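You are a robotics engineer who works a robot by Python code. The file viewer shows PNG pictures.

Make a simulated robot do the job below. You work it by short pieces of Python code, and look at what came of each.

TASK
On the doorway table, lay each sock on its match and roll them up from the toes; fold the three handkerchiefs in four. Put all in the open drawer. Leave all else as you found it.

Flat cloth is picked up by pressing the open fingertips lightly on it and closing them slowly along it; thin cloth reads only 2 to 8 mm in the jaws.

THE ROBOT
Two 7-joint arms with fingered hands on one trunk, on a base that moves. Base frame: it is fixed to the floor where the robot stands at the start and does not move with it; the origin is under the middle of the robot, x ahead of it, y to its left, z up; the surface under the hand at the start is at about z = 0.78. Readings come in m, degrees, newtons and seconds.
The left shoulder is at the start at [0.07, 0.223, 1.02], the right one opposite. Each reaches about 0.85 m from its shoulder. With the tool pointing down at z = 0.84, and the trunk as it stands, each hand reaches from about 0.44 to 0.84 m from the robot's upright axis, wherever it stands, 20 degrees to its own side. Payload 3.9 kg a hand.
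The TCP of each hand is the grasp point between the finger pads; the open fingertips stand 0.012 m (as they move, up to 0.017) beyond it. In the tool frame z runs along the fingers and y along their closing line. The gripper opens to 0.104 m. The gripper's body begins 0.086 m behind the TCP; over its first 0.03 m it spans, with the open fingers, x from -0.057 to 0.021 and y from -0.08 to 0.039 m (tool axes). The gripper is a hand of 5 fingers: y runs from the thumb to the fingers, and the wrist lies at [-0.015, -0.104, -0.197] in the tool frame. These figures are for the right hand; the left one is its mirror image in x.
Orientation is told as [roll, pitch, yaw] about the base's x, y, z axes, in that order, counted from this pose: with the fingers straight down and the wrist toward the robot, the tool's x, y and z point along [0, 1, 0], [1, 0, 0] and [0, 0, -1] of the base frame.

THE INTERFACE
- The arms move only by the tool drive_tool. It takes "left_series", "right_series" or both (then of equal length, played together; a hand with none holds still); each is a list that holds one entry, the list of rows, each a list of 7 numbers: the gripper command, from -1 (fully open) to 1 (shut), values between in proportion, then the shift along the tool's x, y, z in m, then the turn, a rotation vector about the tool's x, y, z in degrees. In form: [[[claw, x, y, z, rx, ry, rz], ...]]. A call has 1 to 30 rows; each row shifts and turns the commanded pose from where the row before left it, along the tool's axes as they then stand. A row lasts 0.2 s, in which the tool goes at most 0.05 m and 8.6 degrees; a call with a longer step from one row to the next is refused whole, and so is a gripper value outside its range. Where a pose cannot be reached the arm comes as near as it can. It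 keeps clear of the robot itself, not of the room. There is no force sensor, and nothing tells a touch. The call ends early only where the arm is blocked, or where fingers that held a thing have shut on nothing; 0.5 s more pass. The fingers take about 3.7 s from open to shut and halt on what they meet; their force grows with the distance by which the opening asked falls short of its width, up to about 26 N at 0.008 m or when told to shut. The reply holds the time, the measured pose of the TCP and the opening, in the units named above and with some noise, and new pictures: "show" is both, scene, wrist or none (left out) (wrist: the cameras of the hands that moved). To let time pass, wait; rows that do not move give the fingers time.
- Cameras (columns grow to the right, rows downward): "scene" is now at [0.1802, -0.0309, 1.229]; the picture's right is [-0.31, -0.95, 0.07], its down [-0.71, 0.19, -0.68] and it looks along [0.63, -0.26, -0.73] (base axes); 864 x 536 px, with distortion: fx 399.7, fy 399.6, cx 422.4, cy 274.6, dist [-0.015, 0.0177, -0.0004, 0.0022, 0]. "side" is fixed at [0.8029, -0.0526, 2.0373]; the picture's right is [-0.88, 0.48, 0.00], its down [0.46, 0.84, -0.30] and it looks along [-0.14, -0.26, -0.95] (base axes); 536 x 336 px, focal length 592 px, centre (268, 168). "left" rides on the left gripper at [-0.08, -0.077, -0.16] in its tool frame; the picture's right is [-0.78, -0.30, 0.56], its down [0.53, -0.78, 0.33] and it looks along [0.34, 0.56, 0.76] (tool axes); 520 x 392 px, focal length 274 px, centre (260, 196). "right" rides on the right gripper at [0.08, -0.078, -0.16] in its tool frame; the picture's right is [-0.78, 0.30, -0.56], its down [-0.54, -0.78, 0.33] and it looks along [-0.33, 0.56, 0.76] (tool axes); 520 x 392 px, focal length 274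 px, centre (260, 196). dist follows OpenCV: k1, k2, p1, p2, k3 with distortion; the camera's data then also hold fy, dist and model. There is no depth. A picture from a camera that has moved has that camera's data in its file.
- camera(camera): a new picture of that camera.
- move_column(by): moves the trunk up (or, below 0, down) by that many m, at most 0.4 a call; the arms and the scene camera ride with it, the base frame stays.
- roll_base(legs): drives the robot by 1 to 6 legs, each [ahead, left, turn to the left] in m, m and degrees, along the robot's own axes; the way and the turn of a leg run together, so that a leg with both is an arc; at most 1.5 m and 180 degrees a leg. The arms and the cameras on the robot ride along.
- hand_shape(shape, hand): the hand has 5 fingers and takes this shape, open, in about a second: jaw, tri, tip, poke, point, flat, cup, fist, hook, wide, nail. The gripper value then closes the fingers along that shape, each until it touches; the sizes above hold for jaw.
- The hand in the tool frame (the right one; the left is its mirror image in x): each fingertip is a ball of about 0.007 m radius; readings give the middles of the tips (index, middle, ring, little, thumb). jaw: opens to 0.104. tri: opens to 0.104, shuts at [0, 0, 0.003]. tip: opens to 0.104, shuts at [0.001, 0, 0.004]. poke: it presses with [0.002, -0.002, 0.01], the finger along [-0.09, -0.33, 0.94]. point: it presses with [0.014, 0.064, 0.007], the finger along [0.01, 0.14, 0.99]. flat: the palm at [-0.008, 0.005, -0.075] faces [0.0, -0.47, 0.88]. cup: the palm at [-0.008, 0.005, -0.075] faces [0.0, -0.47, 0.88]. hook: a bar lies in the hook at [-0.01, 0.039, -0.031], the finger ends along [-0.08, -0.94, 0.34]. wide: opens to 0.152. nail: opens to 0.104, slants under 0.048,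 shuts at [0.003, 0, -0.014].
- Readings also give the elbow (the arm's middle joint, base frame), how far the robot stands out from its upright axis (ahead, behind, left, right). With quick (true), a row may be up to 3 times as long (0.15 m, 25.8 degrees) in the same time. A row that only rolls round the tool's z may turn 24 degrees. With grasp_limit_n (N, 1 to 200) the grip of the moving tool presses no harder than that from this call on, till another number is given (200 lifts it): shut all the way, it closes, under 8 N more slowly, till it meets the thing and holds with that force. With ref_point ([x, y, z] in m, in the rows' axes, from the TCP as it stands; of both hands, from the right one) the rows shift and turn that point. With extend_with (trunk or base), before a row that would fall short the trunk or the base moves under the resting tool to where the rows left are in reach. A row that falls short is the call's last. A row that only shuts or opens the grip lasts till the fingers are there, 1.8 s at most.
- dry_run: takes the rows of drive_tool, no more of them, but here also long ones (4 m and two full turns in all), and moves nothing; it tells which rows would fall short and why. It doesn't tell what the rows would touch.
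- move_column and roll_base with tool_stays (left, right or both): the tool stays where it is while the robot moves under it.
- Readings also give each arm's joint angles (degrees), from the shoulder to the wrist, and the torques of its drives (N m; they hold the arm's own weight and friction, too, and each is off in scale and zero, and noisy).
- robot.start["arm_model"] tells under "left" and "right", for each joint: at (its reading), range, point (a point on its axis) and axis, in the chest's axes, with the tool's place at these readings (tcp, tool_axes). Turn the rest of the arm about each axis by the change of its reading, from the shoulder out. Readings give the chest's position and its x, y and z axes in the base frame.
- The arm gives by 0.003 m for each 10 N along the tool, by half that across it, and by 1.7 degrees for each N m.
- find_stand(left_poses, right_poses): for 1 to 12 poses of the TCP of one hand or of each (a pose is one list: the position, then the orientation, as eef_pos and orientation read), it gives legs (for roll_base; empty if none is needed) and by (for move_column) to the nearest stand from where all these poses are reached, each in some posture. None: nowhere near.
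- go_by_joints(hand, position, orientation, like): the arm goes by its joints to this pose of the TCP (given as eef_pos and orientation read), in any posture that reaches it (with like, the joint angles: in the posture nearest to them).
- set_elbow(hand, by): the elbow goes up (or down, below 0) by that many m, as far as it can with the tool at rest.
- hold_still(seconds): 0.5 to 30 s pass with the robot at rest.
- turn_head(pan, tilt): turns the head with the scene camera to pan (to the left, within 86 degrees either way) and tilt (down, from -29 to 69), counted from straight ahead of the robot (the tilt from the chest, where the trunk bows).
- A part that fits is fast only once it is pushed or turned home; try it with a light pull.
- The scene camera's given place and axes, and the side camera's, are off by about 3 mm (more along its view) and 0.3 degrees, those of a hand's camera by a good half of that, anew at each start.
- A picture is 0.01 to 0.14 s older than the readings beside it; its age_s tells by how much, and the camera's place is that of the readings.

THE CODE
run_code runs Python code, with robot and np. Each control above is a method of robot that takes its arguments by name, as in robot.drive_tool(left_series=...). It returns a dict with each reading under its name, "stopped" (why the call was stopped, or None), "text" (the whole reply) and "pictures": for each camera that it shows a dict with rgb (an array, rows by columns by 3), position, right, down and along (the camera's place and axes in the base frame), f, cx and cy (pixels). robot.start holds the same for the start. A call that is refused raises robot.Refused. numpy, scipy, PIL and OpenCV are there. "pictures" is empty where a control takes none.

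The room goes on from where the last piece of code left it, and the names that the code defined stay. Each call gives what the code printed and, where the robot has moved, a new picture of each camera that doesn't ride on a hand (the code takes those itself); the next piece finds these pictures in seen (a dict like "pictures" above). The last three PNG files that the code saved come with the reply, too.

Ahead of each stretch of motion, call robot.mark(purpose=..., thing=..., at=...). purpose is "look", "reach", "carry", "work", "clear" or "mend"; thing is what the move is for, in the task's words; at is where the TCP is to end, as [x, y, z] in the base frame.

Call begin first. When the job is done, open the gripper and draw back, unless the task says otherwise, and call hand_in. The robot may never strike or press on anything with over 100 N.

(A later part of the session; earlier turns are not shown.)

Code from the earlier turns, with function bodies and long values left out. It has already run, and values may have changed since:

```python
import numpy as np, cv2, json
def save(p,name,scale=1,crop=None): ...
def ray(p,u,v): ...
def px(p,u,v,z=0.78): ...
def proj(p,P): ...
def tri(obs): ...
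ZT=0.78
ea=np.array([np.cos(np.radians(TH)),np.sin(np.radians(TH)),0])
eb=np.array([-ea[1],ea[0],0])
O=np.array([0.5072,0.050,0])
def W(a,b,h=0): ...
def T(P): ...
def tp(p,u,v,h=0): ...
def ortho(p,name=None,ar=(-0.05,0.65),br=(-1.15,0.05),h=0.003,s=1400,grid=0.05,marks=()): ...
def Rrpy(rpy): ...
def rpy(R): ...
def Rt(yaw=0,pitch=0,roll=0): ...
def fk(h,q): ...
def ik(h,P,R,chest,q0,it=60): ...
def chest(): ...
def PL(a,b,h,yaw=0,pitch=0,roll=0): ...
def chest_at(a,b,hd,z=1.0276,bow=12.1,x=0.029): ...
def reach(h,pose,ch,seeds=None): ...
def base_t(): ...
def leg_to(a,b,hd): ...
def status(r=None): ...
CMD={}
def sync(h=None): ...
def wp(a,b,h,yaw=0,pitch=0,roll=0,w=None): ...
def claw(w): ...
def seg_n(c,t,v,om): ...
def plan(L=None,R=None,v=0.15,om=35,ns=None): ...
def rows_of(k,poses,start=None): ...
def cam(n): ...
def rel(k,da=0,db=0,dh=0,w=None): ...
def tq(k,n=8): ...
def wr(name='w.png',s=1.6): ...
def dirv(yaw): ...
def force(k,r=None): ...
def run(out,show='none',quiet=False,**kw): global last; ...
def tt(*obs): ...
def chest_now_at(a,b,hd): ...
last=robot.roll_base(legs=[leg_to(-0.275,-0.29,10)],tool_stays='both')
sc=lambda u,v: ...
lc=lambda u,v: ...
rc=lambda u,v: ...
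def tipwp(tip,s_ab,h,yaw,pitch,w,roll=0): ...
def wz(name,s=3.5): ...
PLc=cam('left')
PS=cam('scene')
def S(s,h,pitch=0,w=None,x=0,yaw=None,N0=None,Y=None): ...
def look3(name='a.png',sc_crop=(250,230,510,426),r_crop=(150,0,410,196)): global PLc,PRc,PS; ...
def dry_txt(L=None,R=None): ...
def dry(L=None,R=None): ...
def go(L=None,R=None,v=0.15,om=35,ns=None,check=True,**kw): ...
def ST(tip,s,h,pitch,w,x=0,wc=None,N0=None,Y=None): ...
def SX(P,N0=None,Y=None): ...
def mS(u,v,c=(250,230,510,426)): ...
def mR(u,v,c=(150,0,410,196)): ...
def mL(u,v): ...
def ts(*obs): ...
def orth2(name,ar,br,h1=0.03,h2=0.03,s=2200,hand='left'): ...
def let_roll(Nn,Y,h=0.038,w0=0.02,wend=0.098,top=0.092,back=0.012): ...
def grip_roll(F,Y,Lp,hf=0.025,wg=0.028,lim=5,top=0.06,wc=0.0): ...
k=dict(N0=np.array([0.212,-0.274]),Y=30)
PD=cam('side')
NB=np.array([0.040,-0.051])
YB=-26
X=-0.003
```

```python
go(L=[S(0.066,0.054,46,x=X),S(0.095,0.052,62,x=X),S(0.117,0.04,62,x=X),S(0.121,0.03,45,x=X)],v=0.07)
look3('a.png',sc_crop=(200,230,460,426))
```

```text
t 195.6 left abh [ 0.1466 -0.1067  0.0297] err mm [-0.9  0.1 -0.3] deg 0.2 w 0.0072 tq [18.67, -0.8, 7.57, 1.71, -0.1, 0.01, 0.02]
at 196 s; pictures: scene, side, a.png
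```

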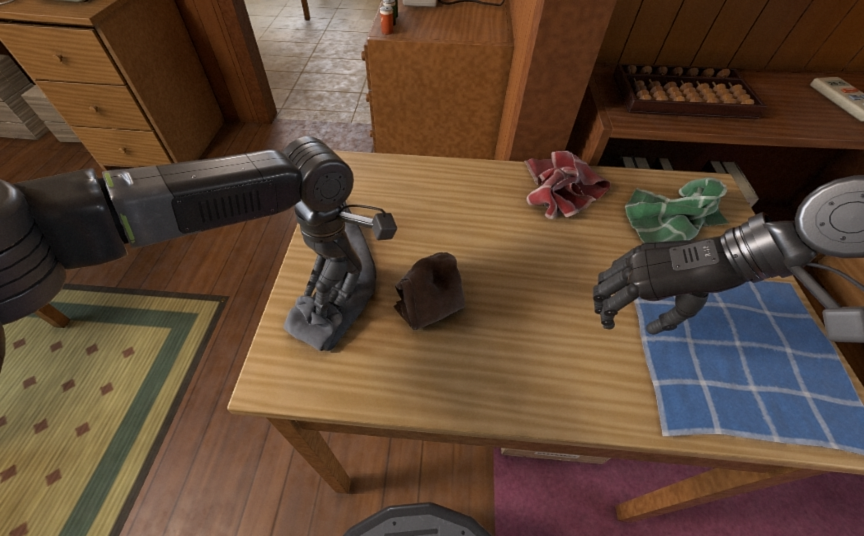

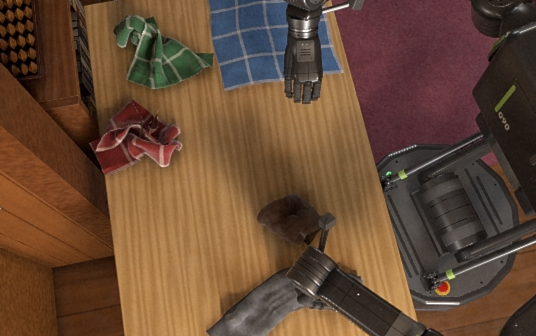

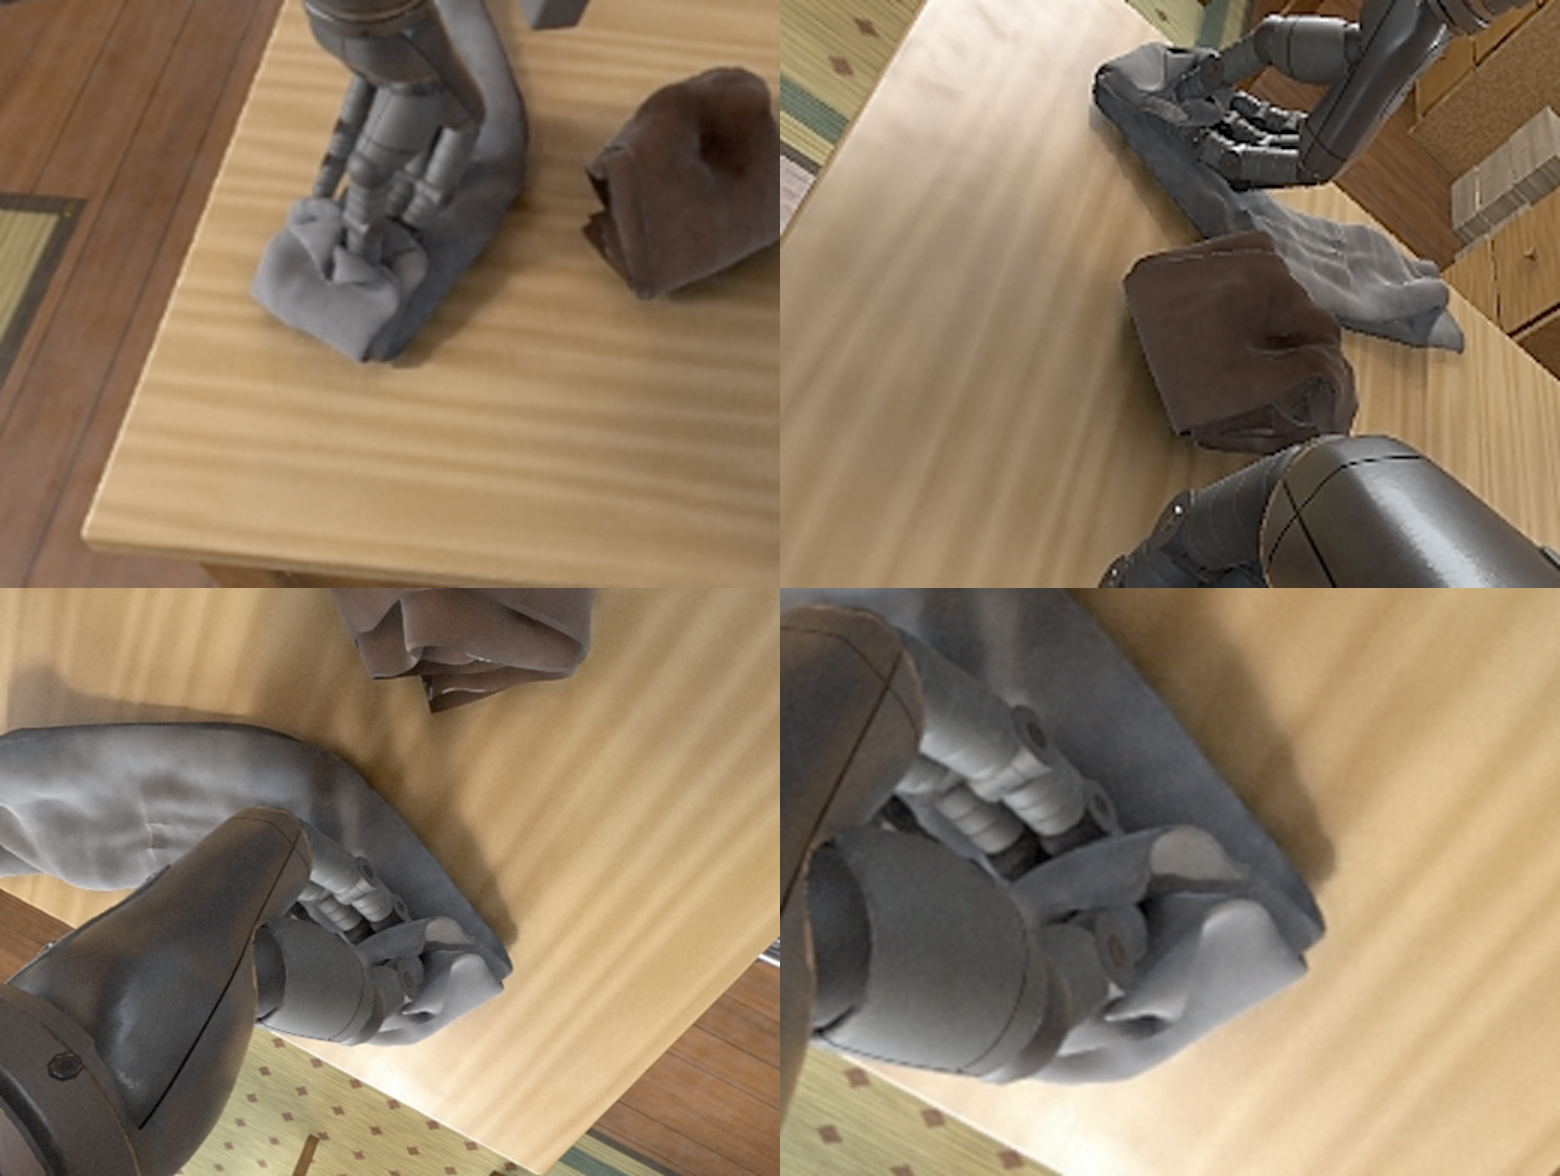

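```python
CMD['left'][2]=0.012
go(L=[ST('t',0.107,0.027,18,0.032,x=X),ST('t',0.107,0.017,-3,0.04,x=X),S(0.134,0.055,0,0.046,x=X),S(0.108,0.068,0,0.072,x=-0.006)],v=[0.05,0.05,0.08,0.08],ns=[6,4,0,0])
look3('a.png',sc_crop=(200,230,460,426))
def ortho_s(p,name,N0,Y,sr,xr,h,s=4000,grid=0.02):
    Sg=np.arange(sr[1],sr[0],-1/s); Xg=np.arange(xr[1],xr[0],-1/s); SS,XX=np.meshgrid(Sg,Xg,indexing='ij')
    ab=np.array(N0)+SS[...,None]*dirv(Y)+XX[...,None]*dirv(Y+90)
    P=O+ab[...,:1]*ea+ab[...,1:]*eb+np.array([0,0,ZT+h]); uv=proj(p,P).astype(np.float32)
    im=cv2.remap(np.asarray(p['rgb']),uv[...,0],uv[...,1],cv2.INTER_CUBIC); im=(255*(im/255.)**0.7).astype(np.uint8); ov=im.copy()
    for a in np.arange(np.ceil(sr[0]/grid),np.floor(sr[1]/grid)+1)*grid:
        y=int(round((sr[1]-a)*s)); cv2.line(ov,(0,y),(im.shape[1],y),(255,255,255),1); cv2.putText(im,'%.2f'%a,(2,y-2),0,0.5,(0,0,255),1,cv2.LINE_AA); cv2.putText(ov,'%.2f'%a,(2,y-2),0,0.5,(0,0,255),1,cv2.LINE_AA)
    for b in np.arange(np.ceil(xr[0]/grid),np.floor(xr[1]/grid)+1)*grid:
        x=int(round((xr[1]-b)*s)); cv2.line(ov,(x,0),(x,im.shape[0]),(255,255,255),1); cv2.putText(im,'%.2f'%b,(x+2,14),0,0.5,(0,0,255),1,cv2.LINE_AA); cv2.putText(ov,'%.2f'%b,(x+2,14),0,0.5,(0,0,255),1,cv2.LINE_AA)
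    im=cv2.addWeighted(ov,0.3,im,0.7,0)
    if name: save(im,name)
    return im
save(np.hstack([ortho_s(PLc,None,NB,YB,(0.04,0.24),(-0.09,0.07),0.028),ortho_s(PS,None,NB,YB,(0.04,0.24),(-0.09,0.07),0.028)]),'b.png')
```

```text
t 199.6 left abh [ 0.1332 -0.1039  0.0681] err mm [-1.2 -0.2  0.1] deg 0.3 w 0.0696 tq [13.91, 0.81, 8.09, 2.3, -0.47, 0.56, -0.04]
at 200 s; pictures: scene, side, a.png, b.png
```

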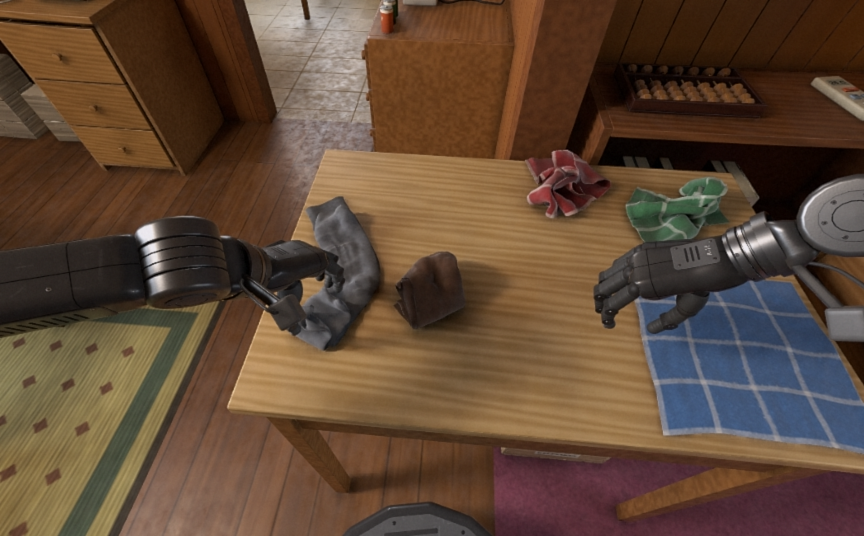

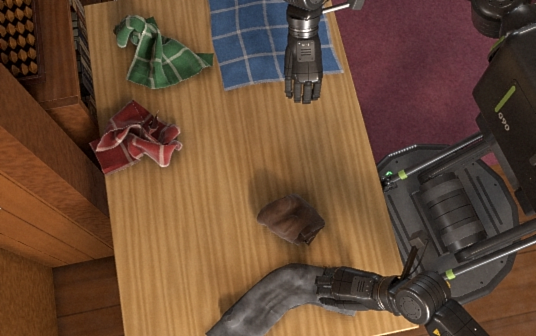

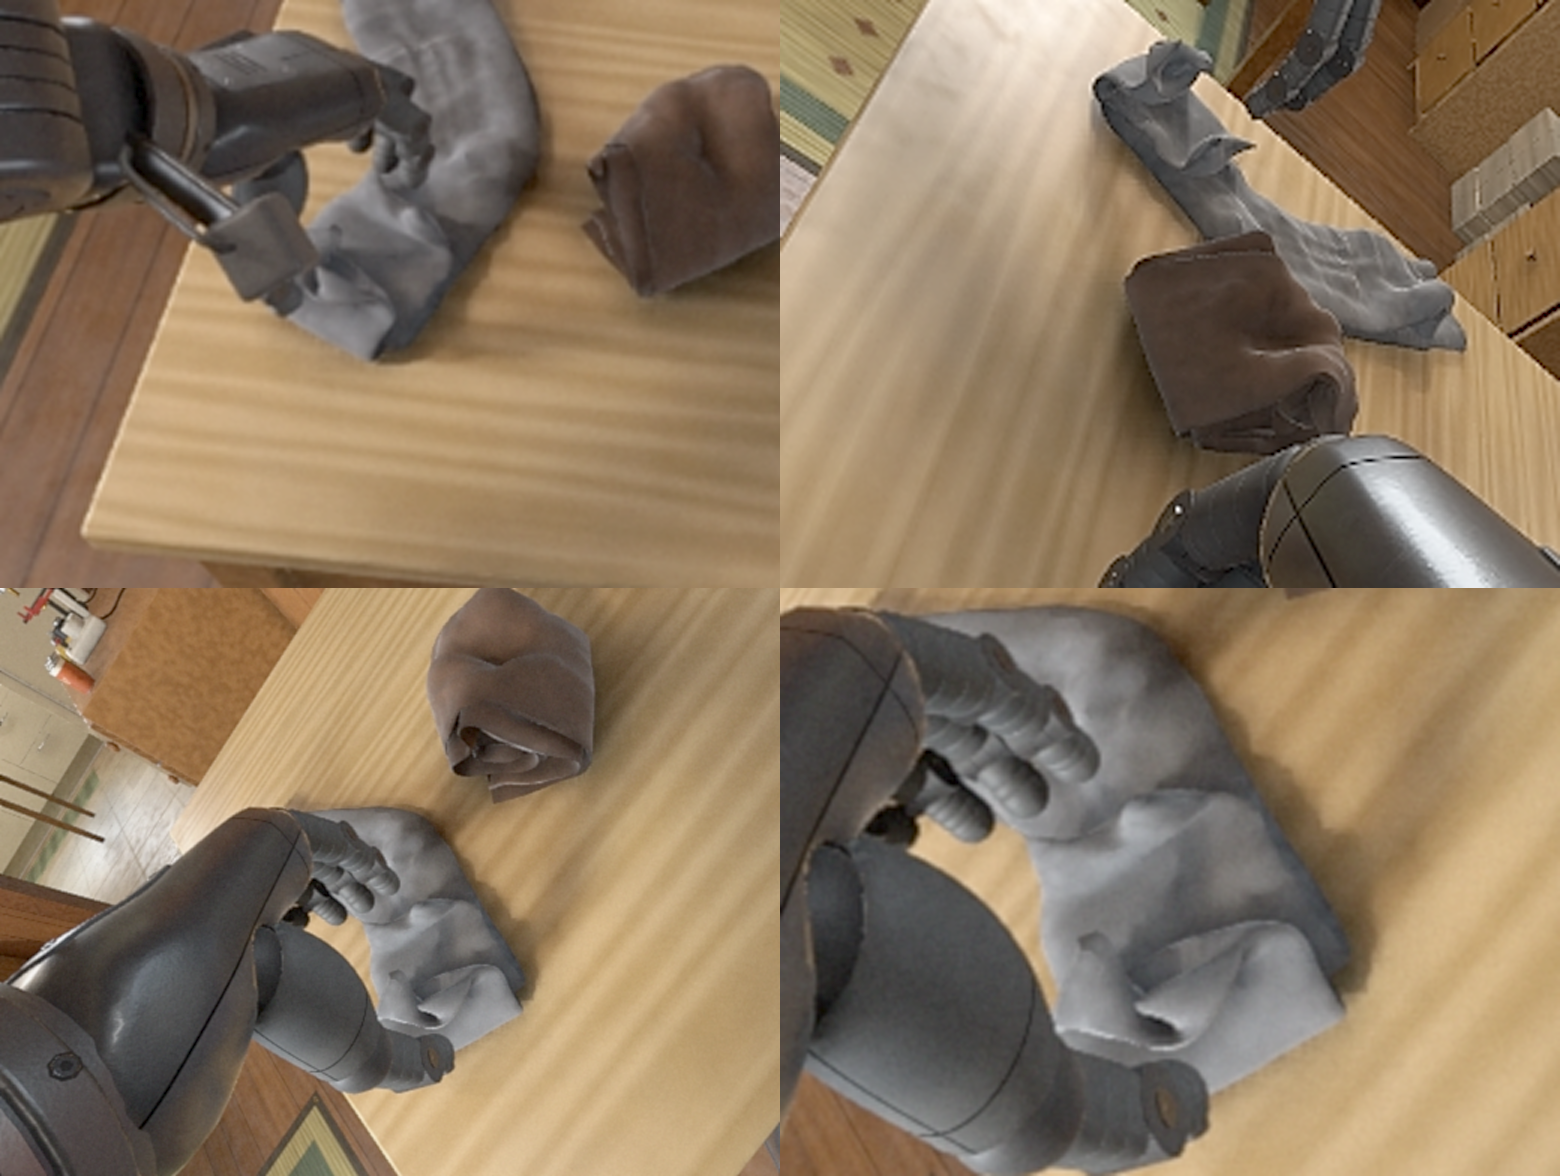

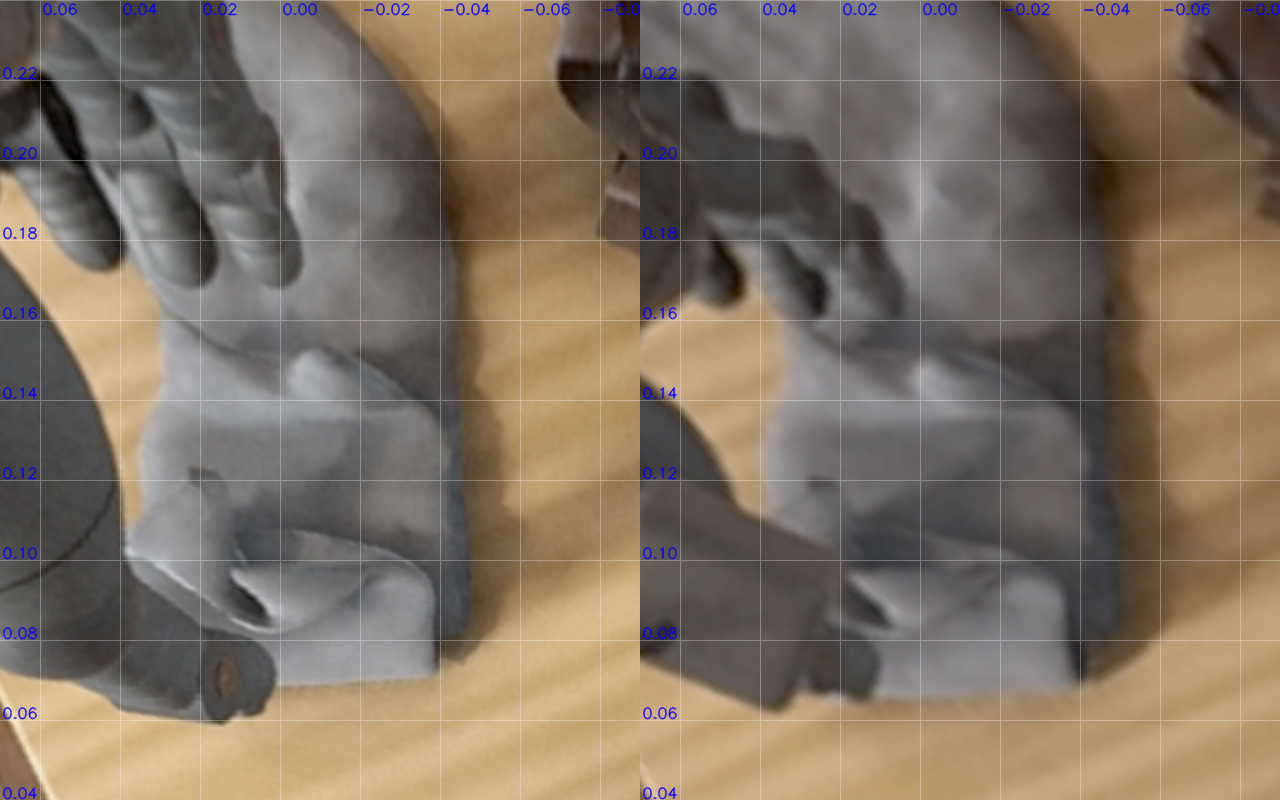

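```python
X2=-0.004
go(L=[ST('f',0.068,0.062,-8,0.068,x=X2),ST('f',0.076,0.042,-14,0.068,x=X2),ST('f',0.105,0.029,-13,0.068,x=X2),ST('f',0.136,0.021,-9,0.068,x=X2)],v=[0.08,0.06,0.05,0.05])
look3('a.png',sc_crop=(200,230,460,426))
```

```text
t 203.4 left abh [ 0.1223 -0.0964  0.0188] err mm [-1.2 -0.2  0.5] deg 0.2 w 0.0668 tq [11.38, 1.65, 7.53, 3.3, -0.68, 0.65, 0.02]
at 203 s; pictures: scene, side, a.png
```

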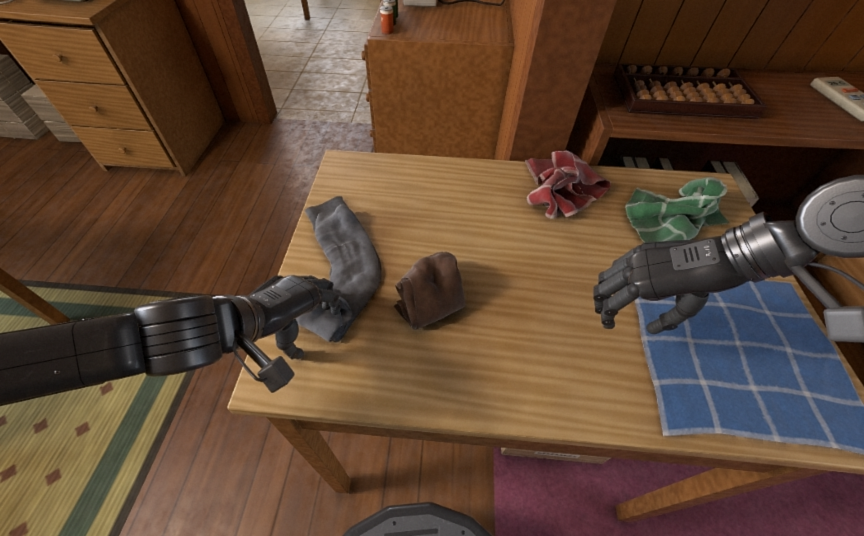

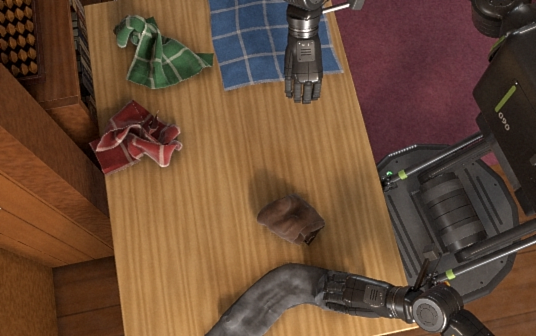

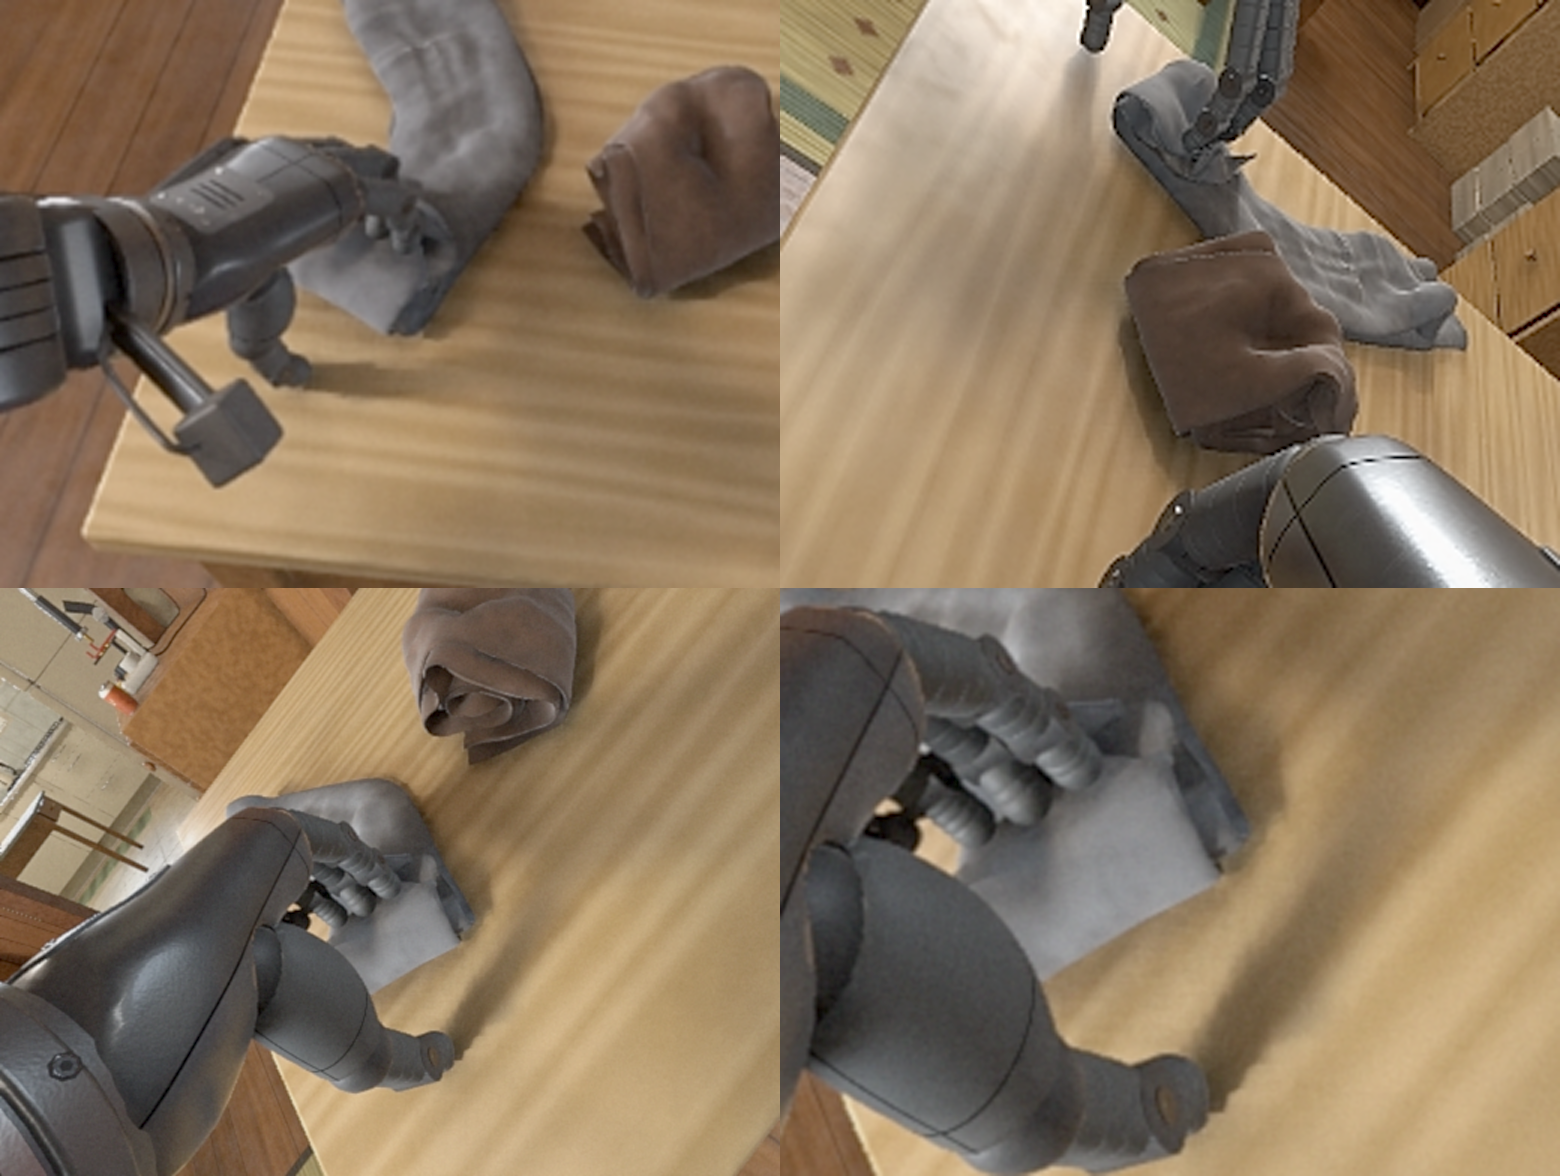

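```python
go(L=[ST('f',0.138,0.02,-15,0.034,x=X2,wc=0.038),ST('f',0.138,0.02,-24,0.016,x=X2,wc=0.0),None],ns=[7,6,2],grasp_limit_n=7)
look3('a.png',sc_crop=(200,230,460,426))
if last['left_width']>0.007:
    go(L=[S(0.122,0.034,-4,x=X2),S(0.122,0.05,22,x=X2),S(0.128,0.056,50,x=X2),S(0.146,0.044,62,x=X2),S(0.166,0.034,56,x=X2)],v=0.07)
    look3('b.png',sc_crop=(200,230,460,426))
```

```text
t 207.5 left abh [ 0.1477 -0.1088  0.0174] err mm [-0.9 -0.4  0. ] deg 0.3 w 0.0176 tq [11.5, 3.31, 7.17, 4.27, -0.54, 0.37, -0.04]
t 211.7 left abh [ 0.1862 -0.1276  0.0341] err mm [-1.3 -0.3  0.1] deg 0.3 w 0.0172 tq [19.54, 0.1, 5.96, 0.66, -0.08, -0.13, 0.01]
at 212 s; pictures: scene, side, a.png, b.png
```

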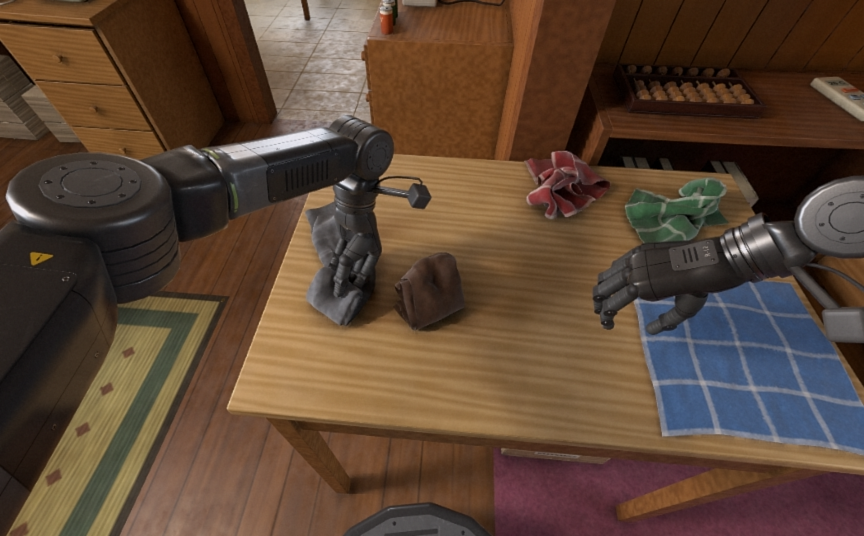

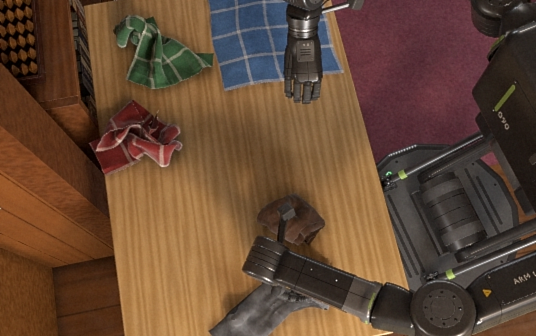

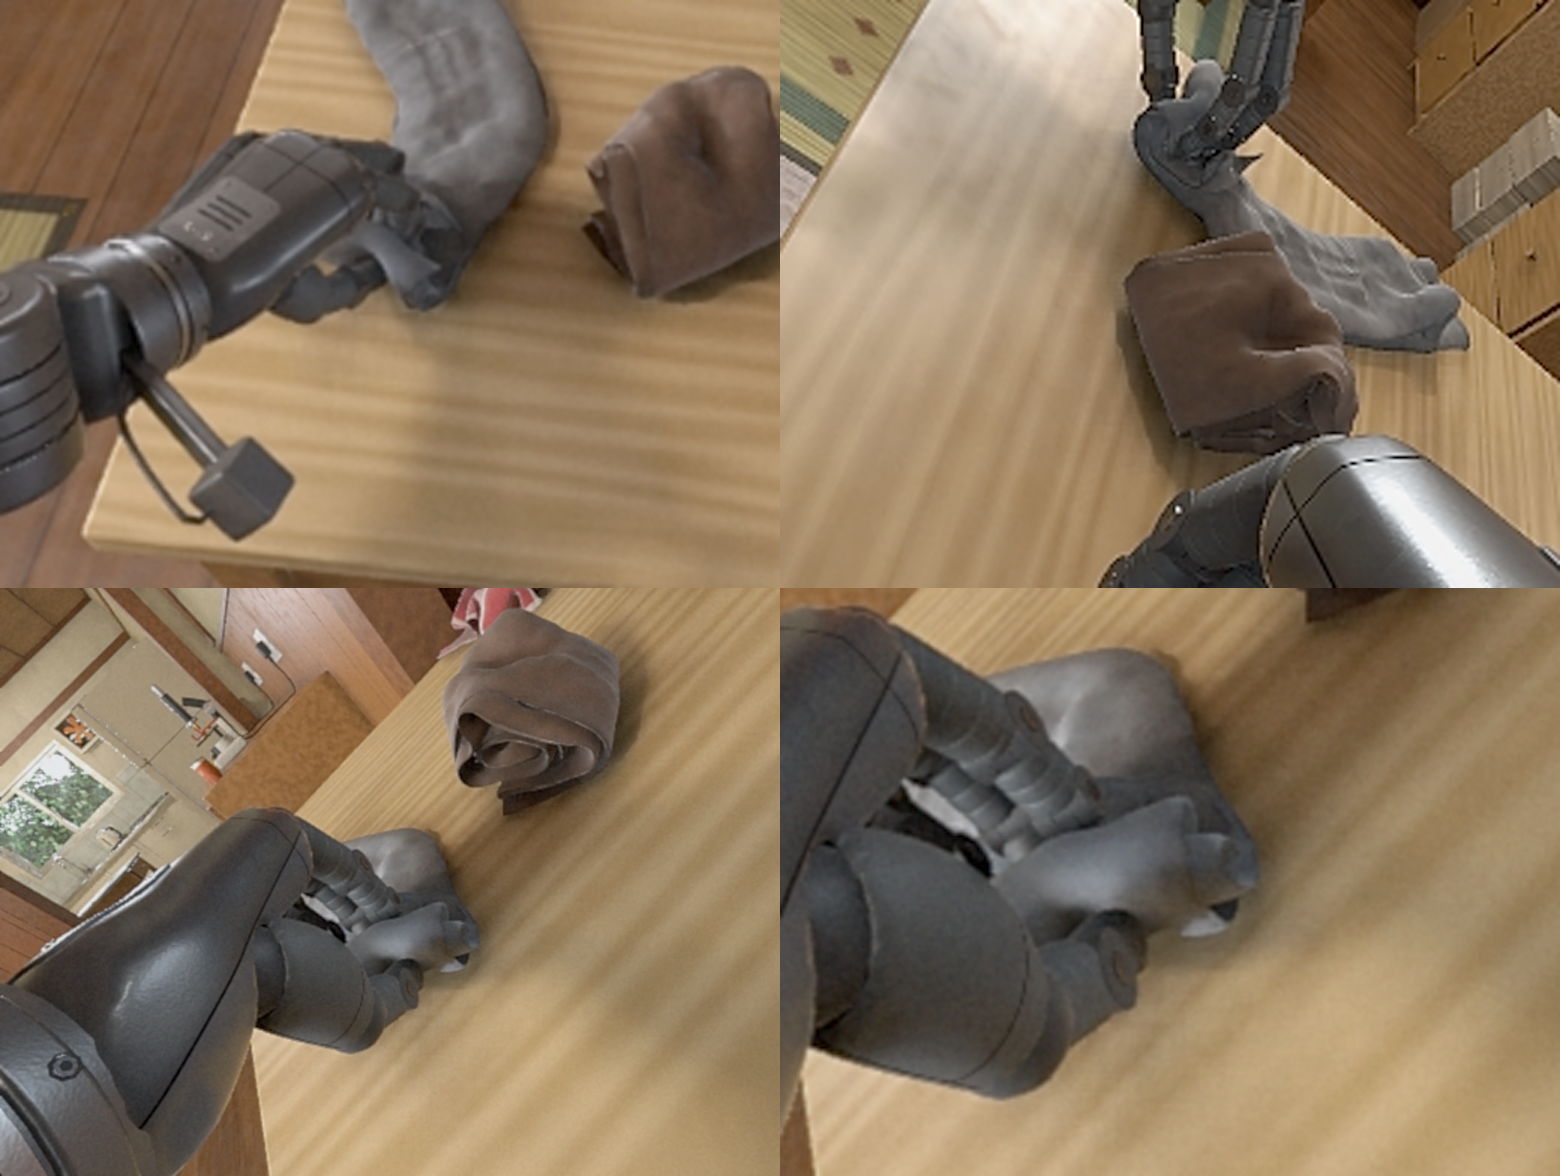

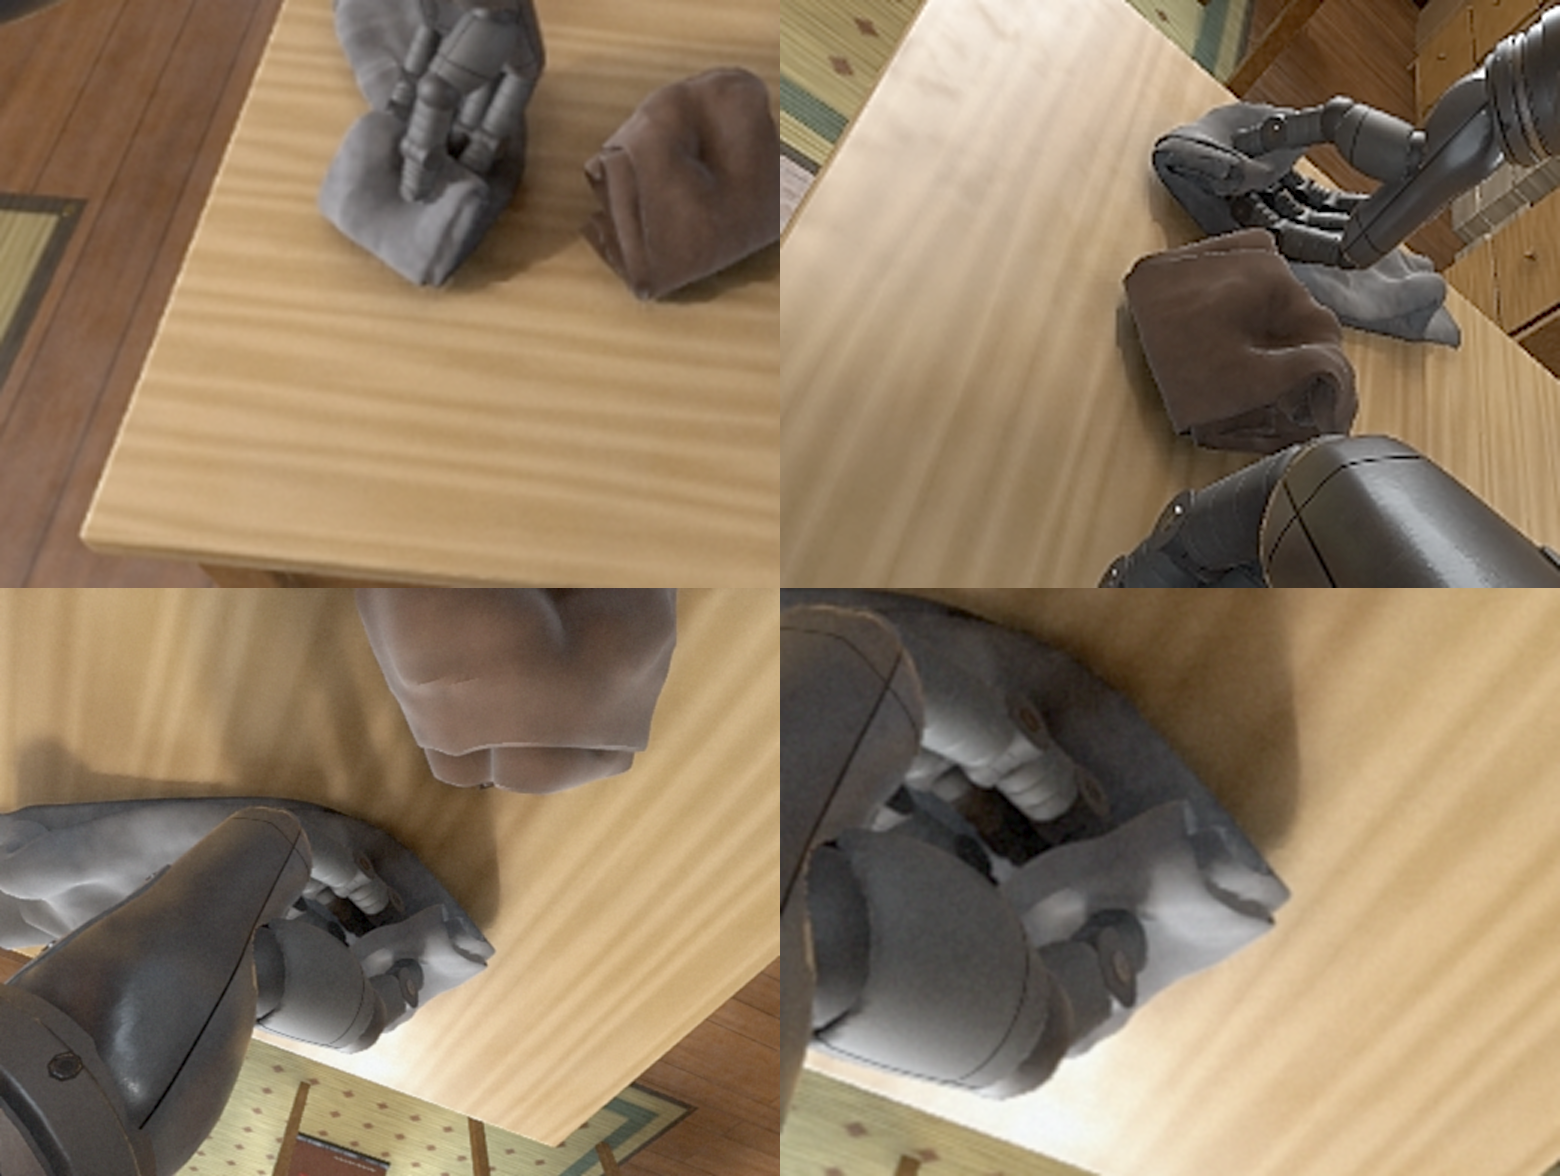

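```python
go(L=[S(0.168,0.03,43,x=X2)],v=0.05,quiet=True)
CMD['left'][2]=0.018
go(L=[ST('t',0.156,0.031,18,0.038,x=X2),ST('t',0.157,0.023,-2,0.048,x=X2),S(0.18,0.06,0,0.058,x=X2),S(0.158,0.074,-3,0.076,x=X2)],v=[0.05,0.05,0.08,0.08],ns=[6,4,0,0])
look3('a.png',sc_crop=(220,190,480,386))
save(np.hstack([ortho_s(PLc,None,NB,YB,(0.08,0.30),(-0.08,0.1),0.035),ortho_s(PS,None,NB,YB,(0.08,0.30),(-0.08,0.1),0.035)]),'b.png')
ortho(PS,'c.png',ar=(0.05,0.46),br=(-0.34,0.02),s=2200,h=0.02)
```

```text
t 217.1 left abh [ 0.1792 -0.124   0.0741] err mm [-1.1 -0.1  0.1] deg 0.2 w 0.0756 tq [15.44, -0.33, 8.29, 1.65, -0.46, 0.7, -0.06]
at 217 s; pictures: scene, side, a.png, b.png, c.png
```

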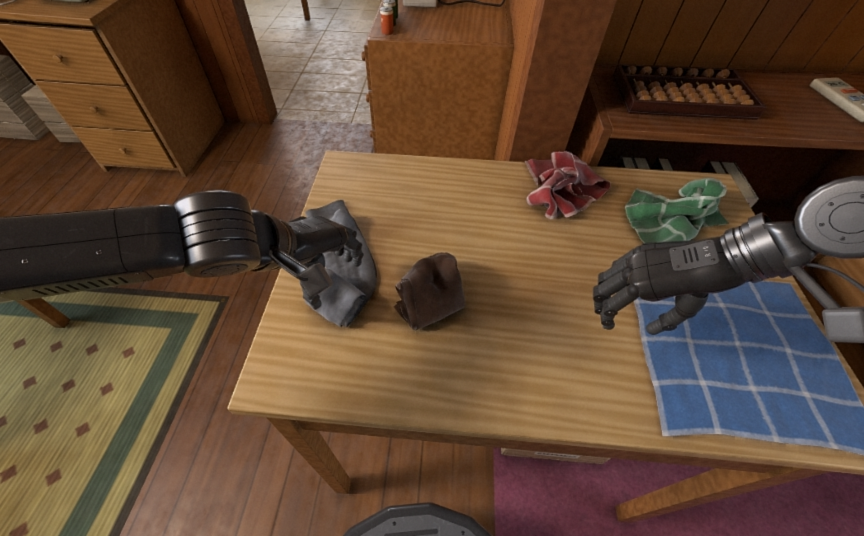

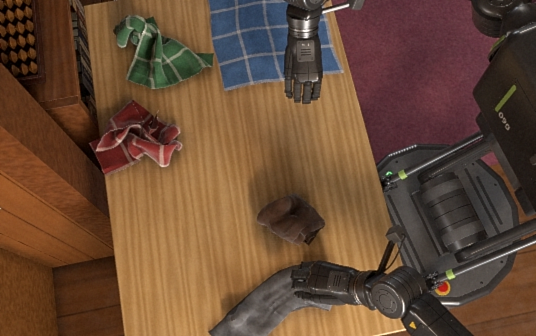

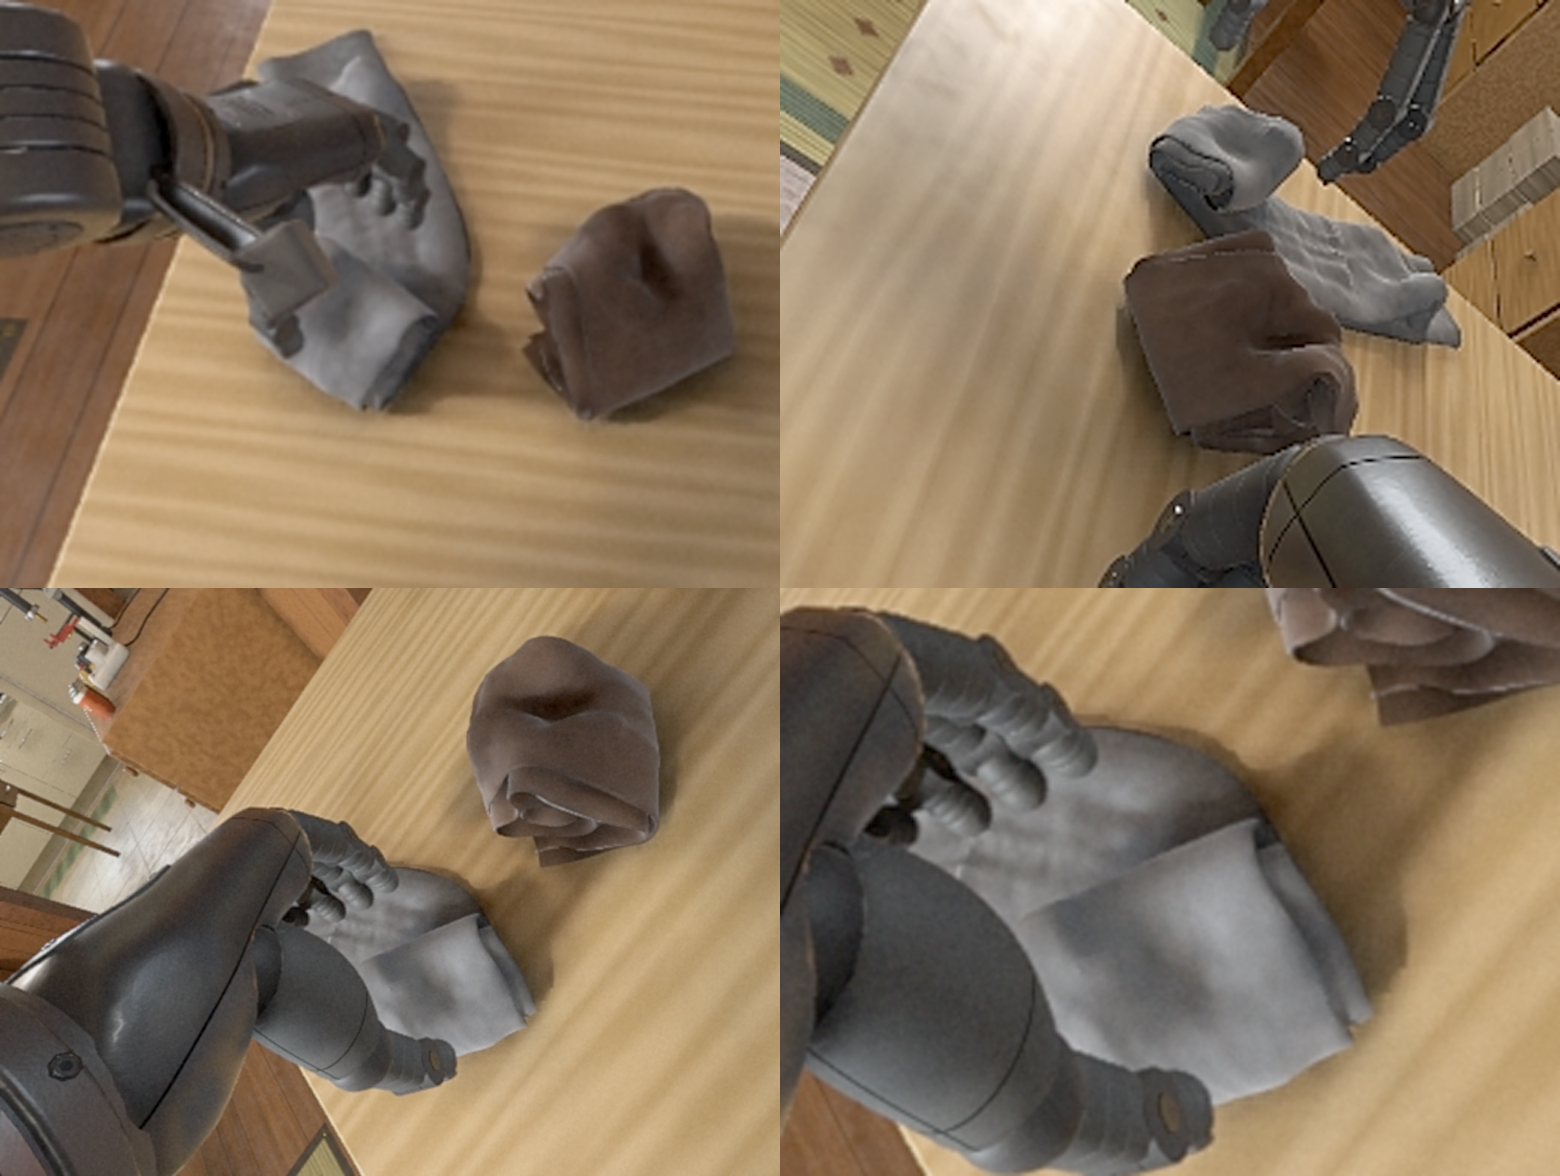

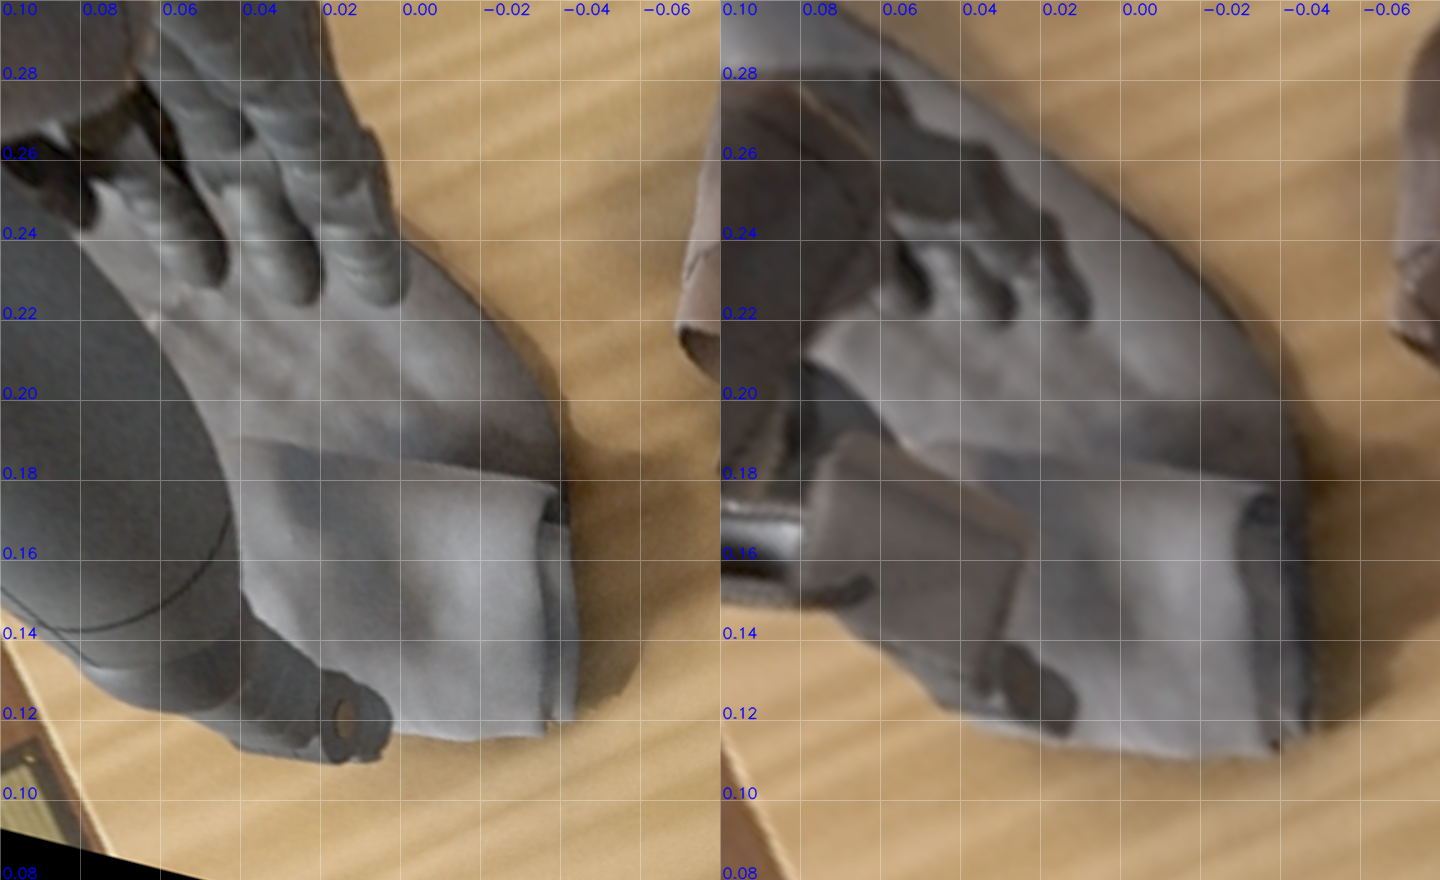

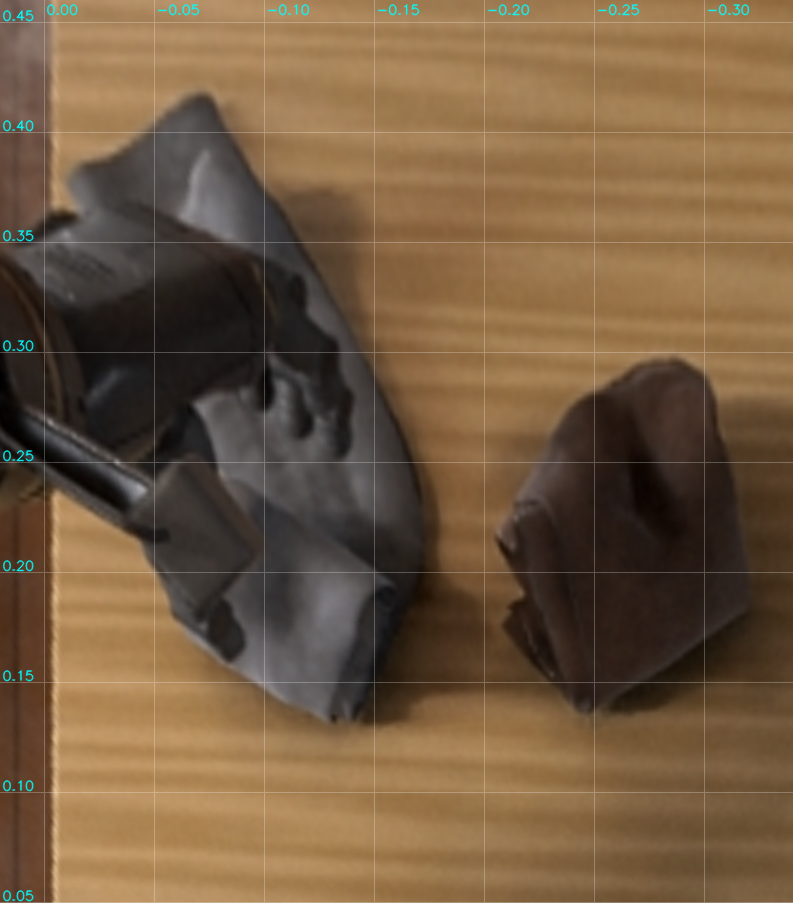

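```python
P,p2=grip_roll((0.204,-0.135),-27,0.066,hf=0.0235,wg=0.022,lim=5.5,top=0.058)
look3('a.png',sc_crop=(220,190,480,386))
p0=P[:2].copy(); p1=p0+np.array([-0.075,-0.008])
if last['left_width']>0.012:
    Lw=[wp(*(p0+np.array([-0.012,-0.002])),0.027,-27,-18),wp(*p1,0.033,-26,-6),
    wp(*(p1+np.array([0.008,-0.003])),0.049,-17,18),wp(*(p1+np.array([0.026,-0.006])),0.054,-4,42),
    wp(*(p1+np.array([0.051,-0.004])),0.047,10,54),wp(*(p1+np.array([0.07,0.002])),0.04,20,52)]
    go(L=Lw,v=0.08)
    look3('b.png',sc_crop=(220,190,480,386))
    ortho(PLc,'c.png',ar=(0.05,0.42),br=(-0.30,0.02),s=2200,h=0.015)
```

```text
t 221.6 left abh [ 0.1871 -0.1271  0.0196] err mm [-1.8  0.2  0.1] deg 0.4 w 0.0212 tq [13.27, 1.99, 7.66, 4.14, -0.59, 0.45, -0.03]
t 226.1 left abh [ 0.1827 -0.1333  0.0401] err mm [-1.2 -0.   0.1] deg 0.6 w 0.0084 tq [19.78, 0.25, 7.15, 1.67, 0.14, -0.05, -0.05]
at 226 s; pictures: scene, side, a.png, b.png, c.png
```

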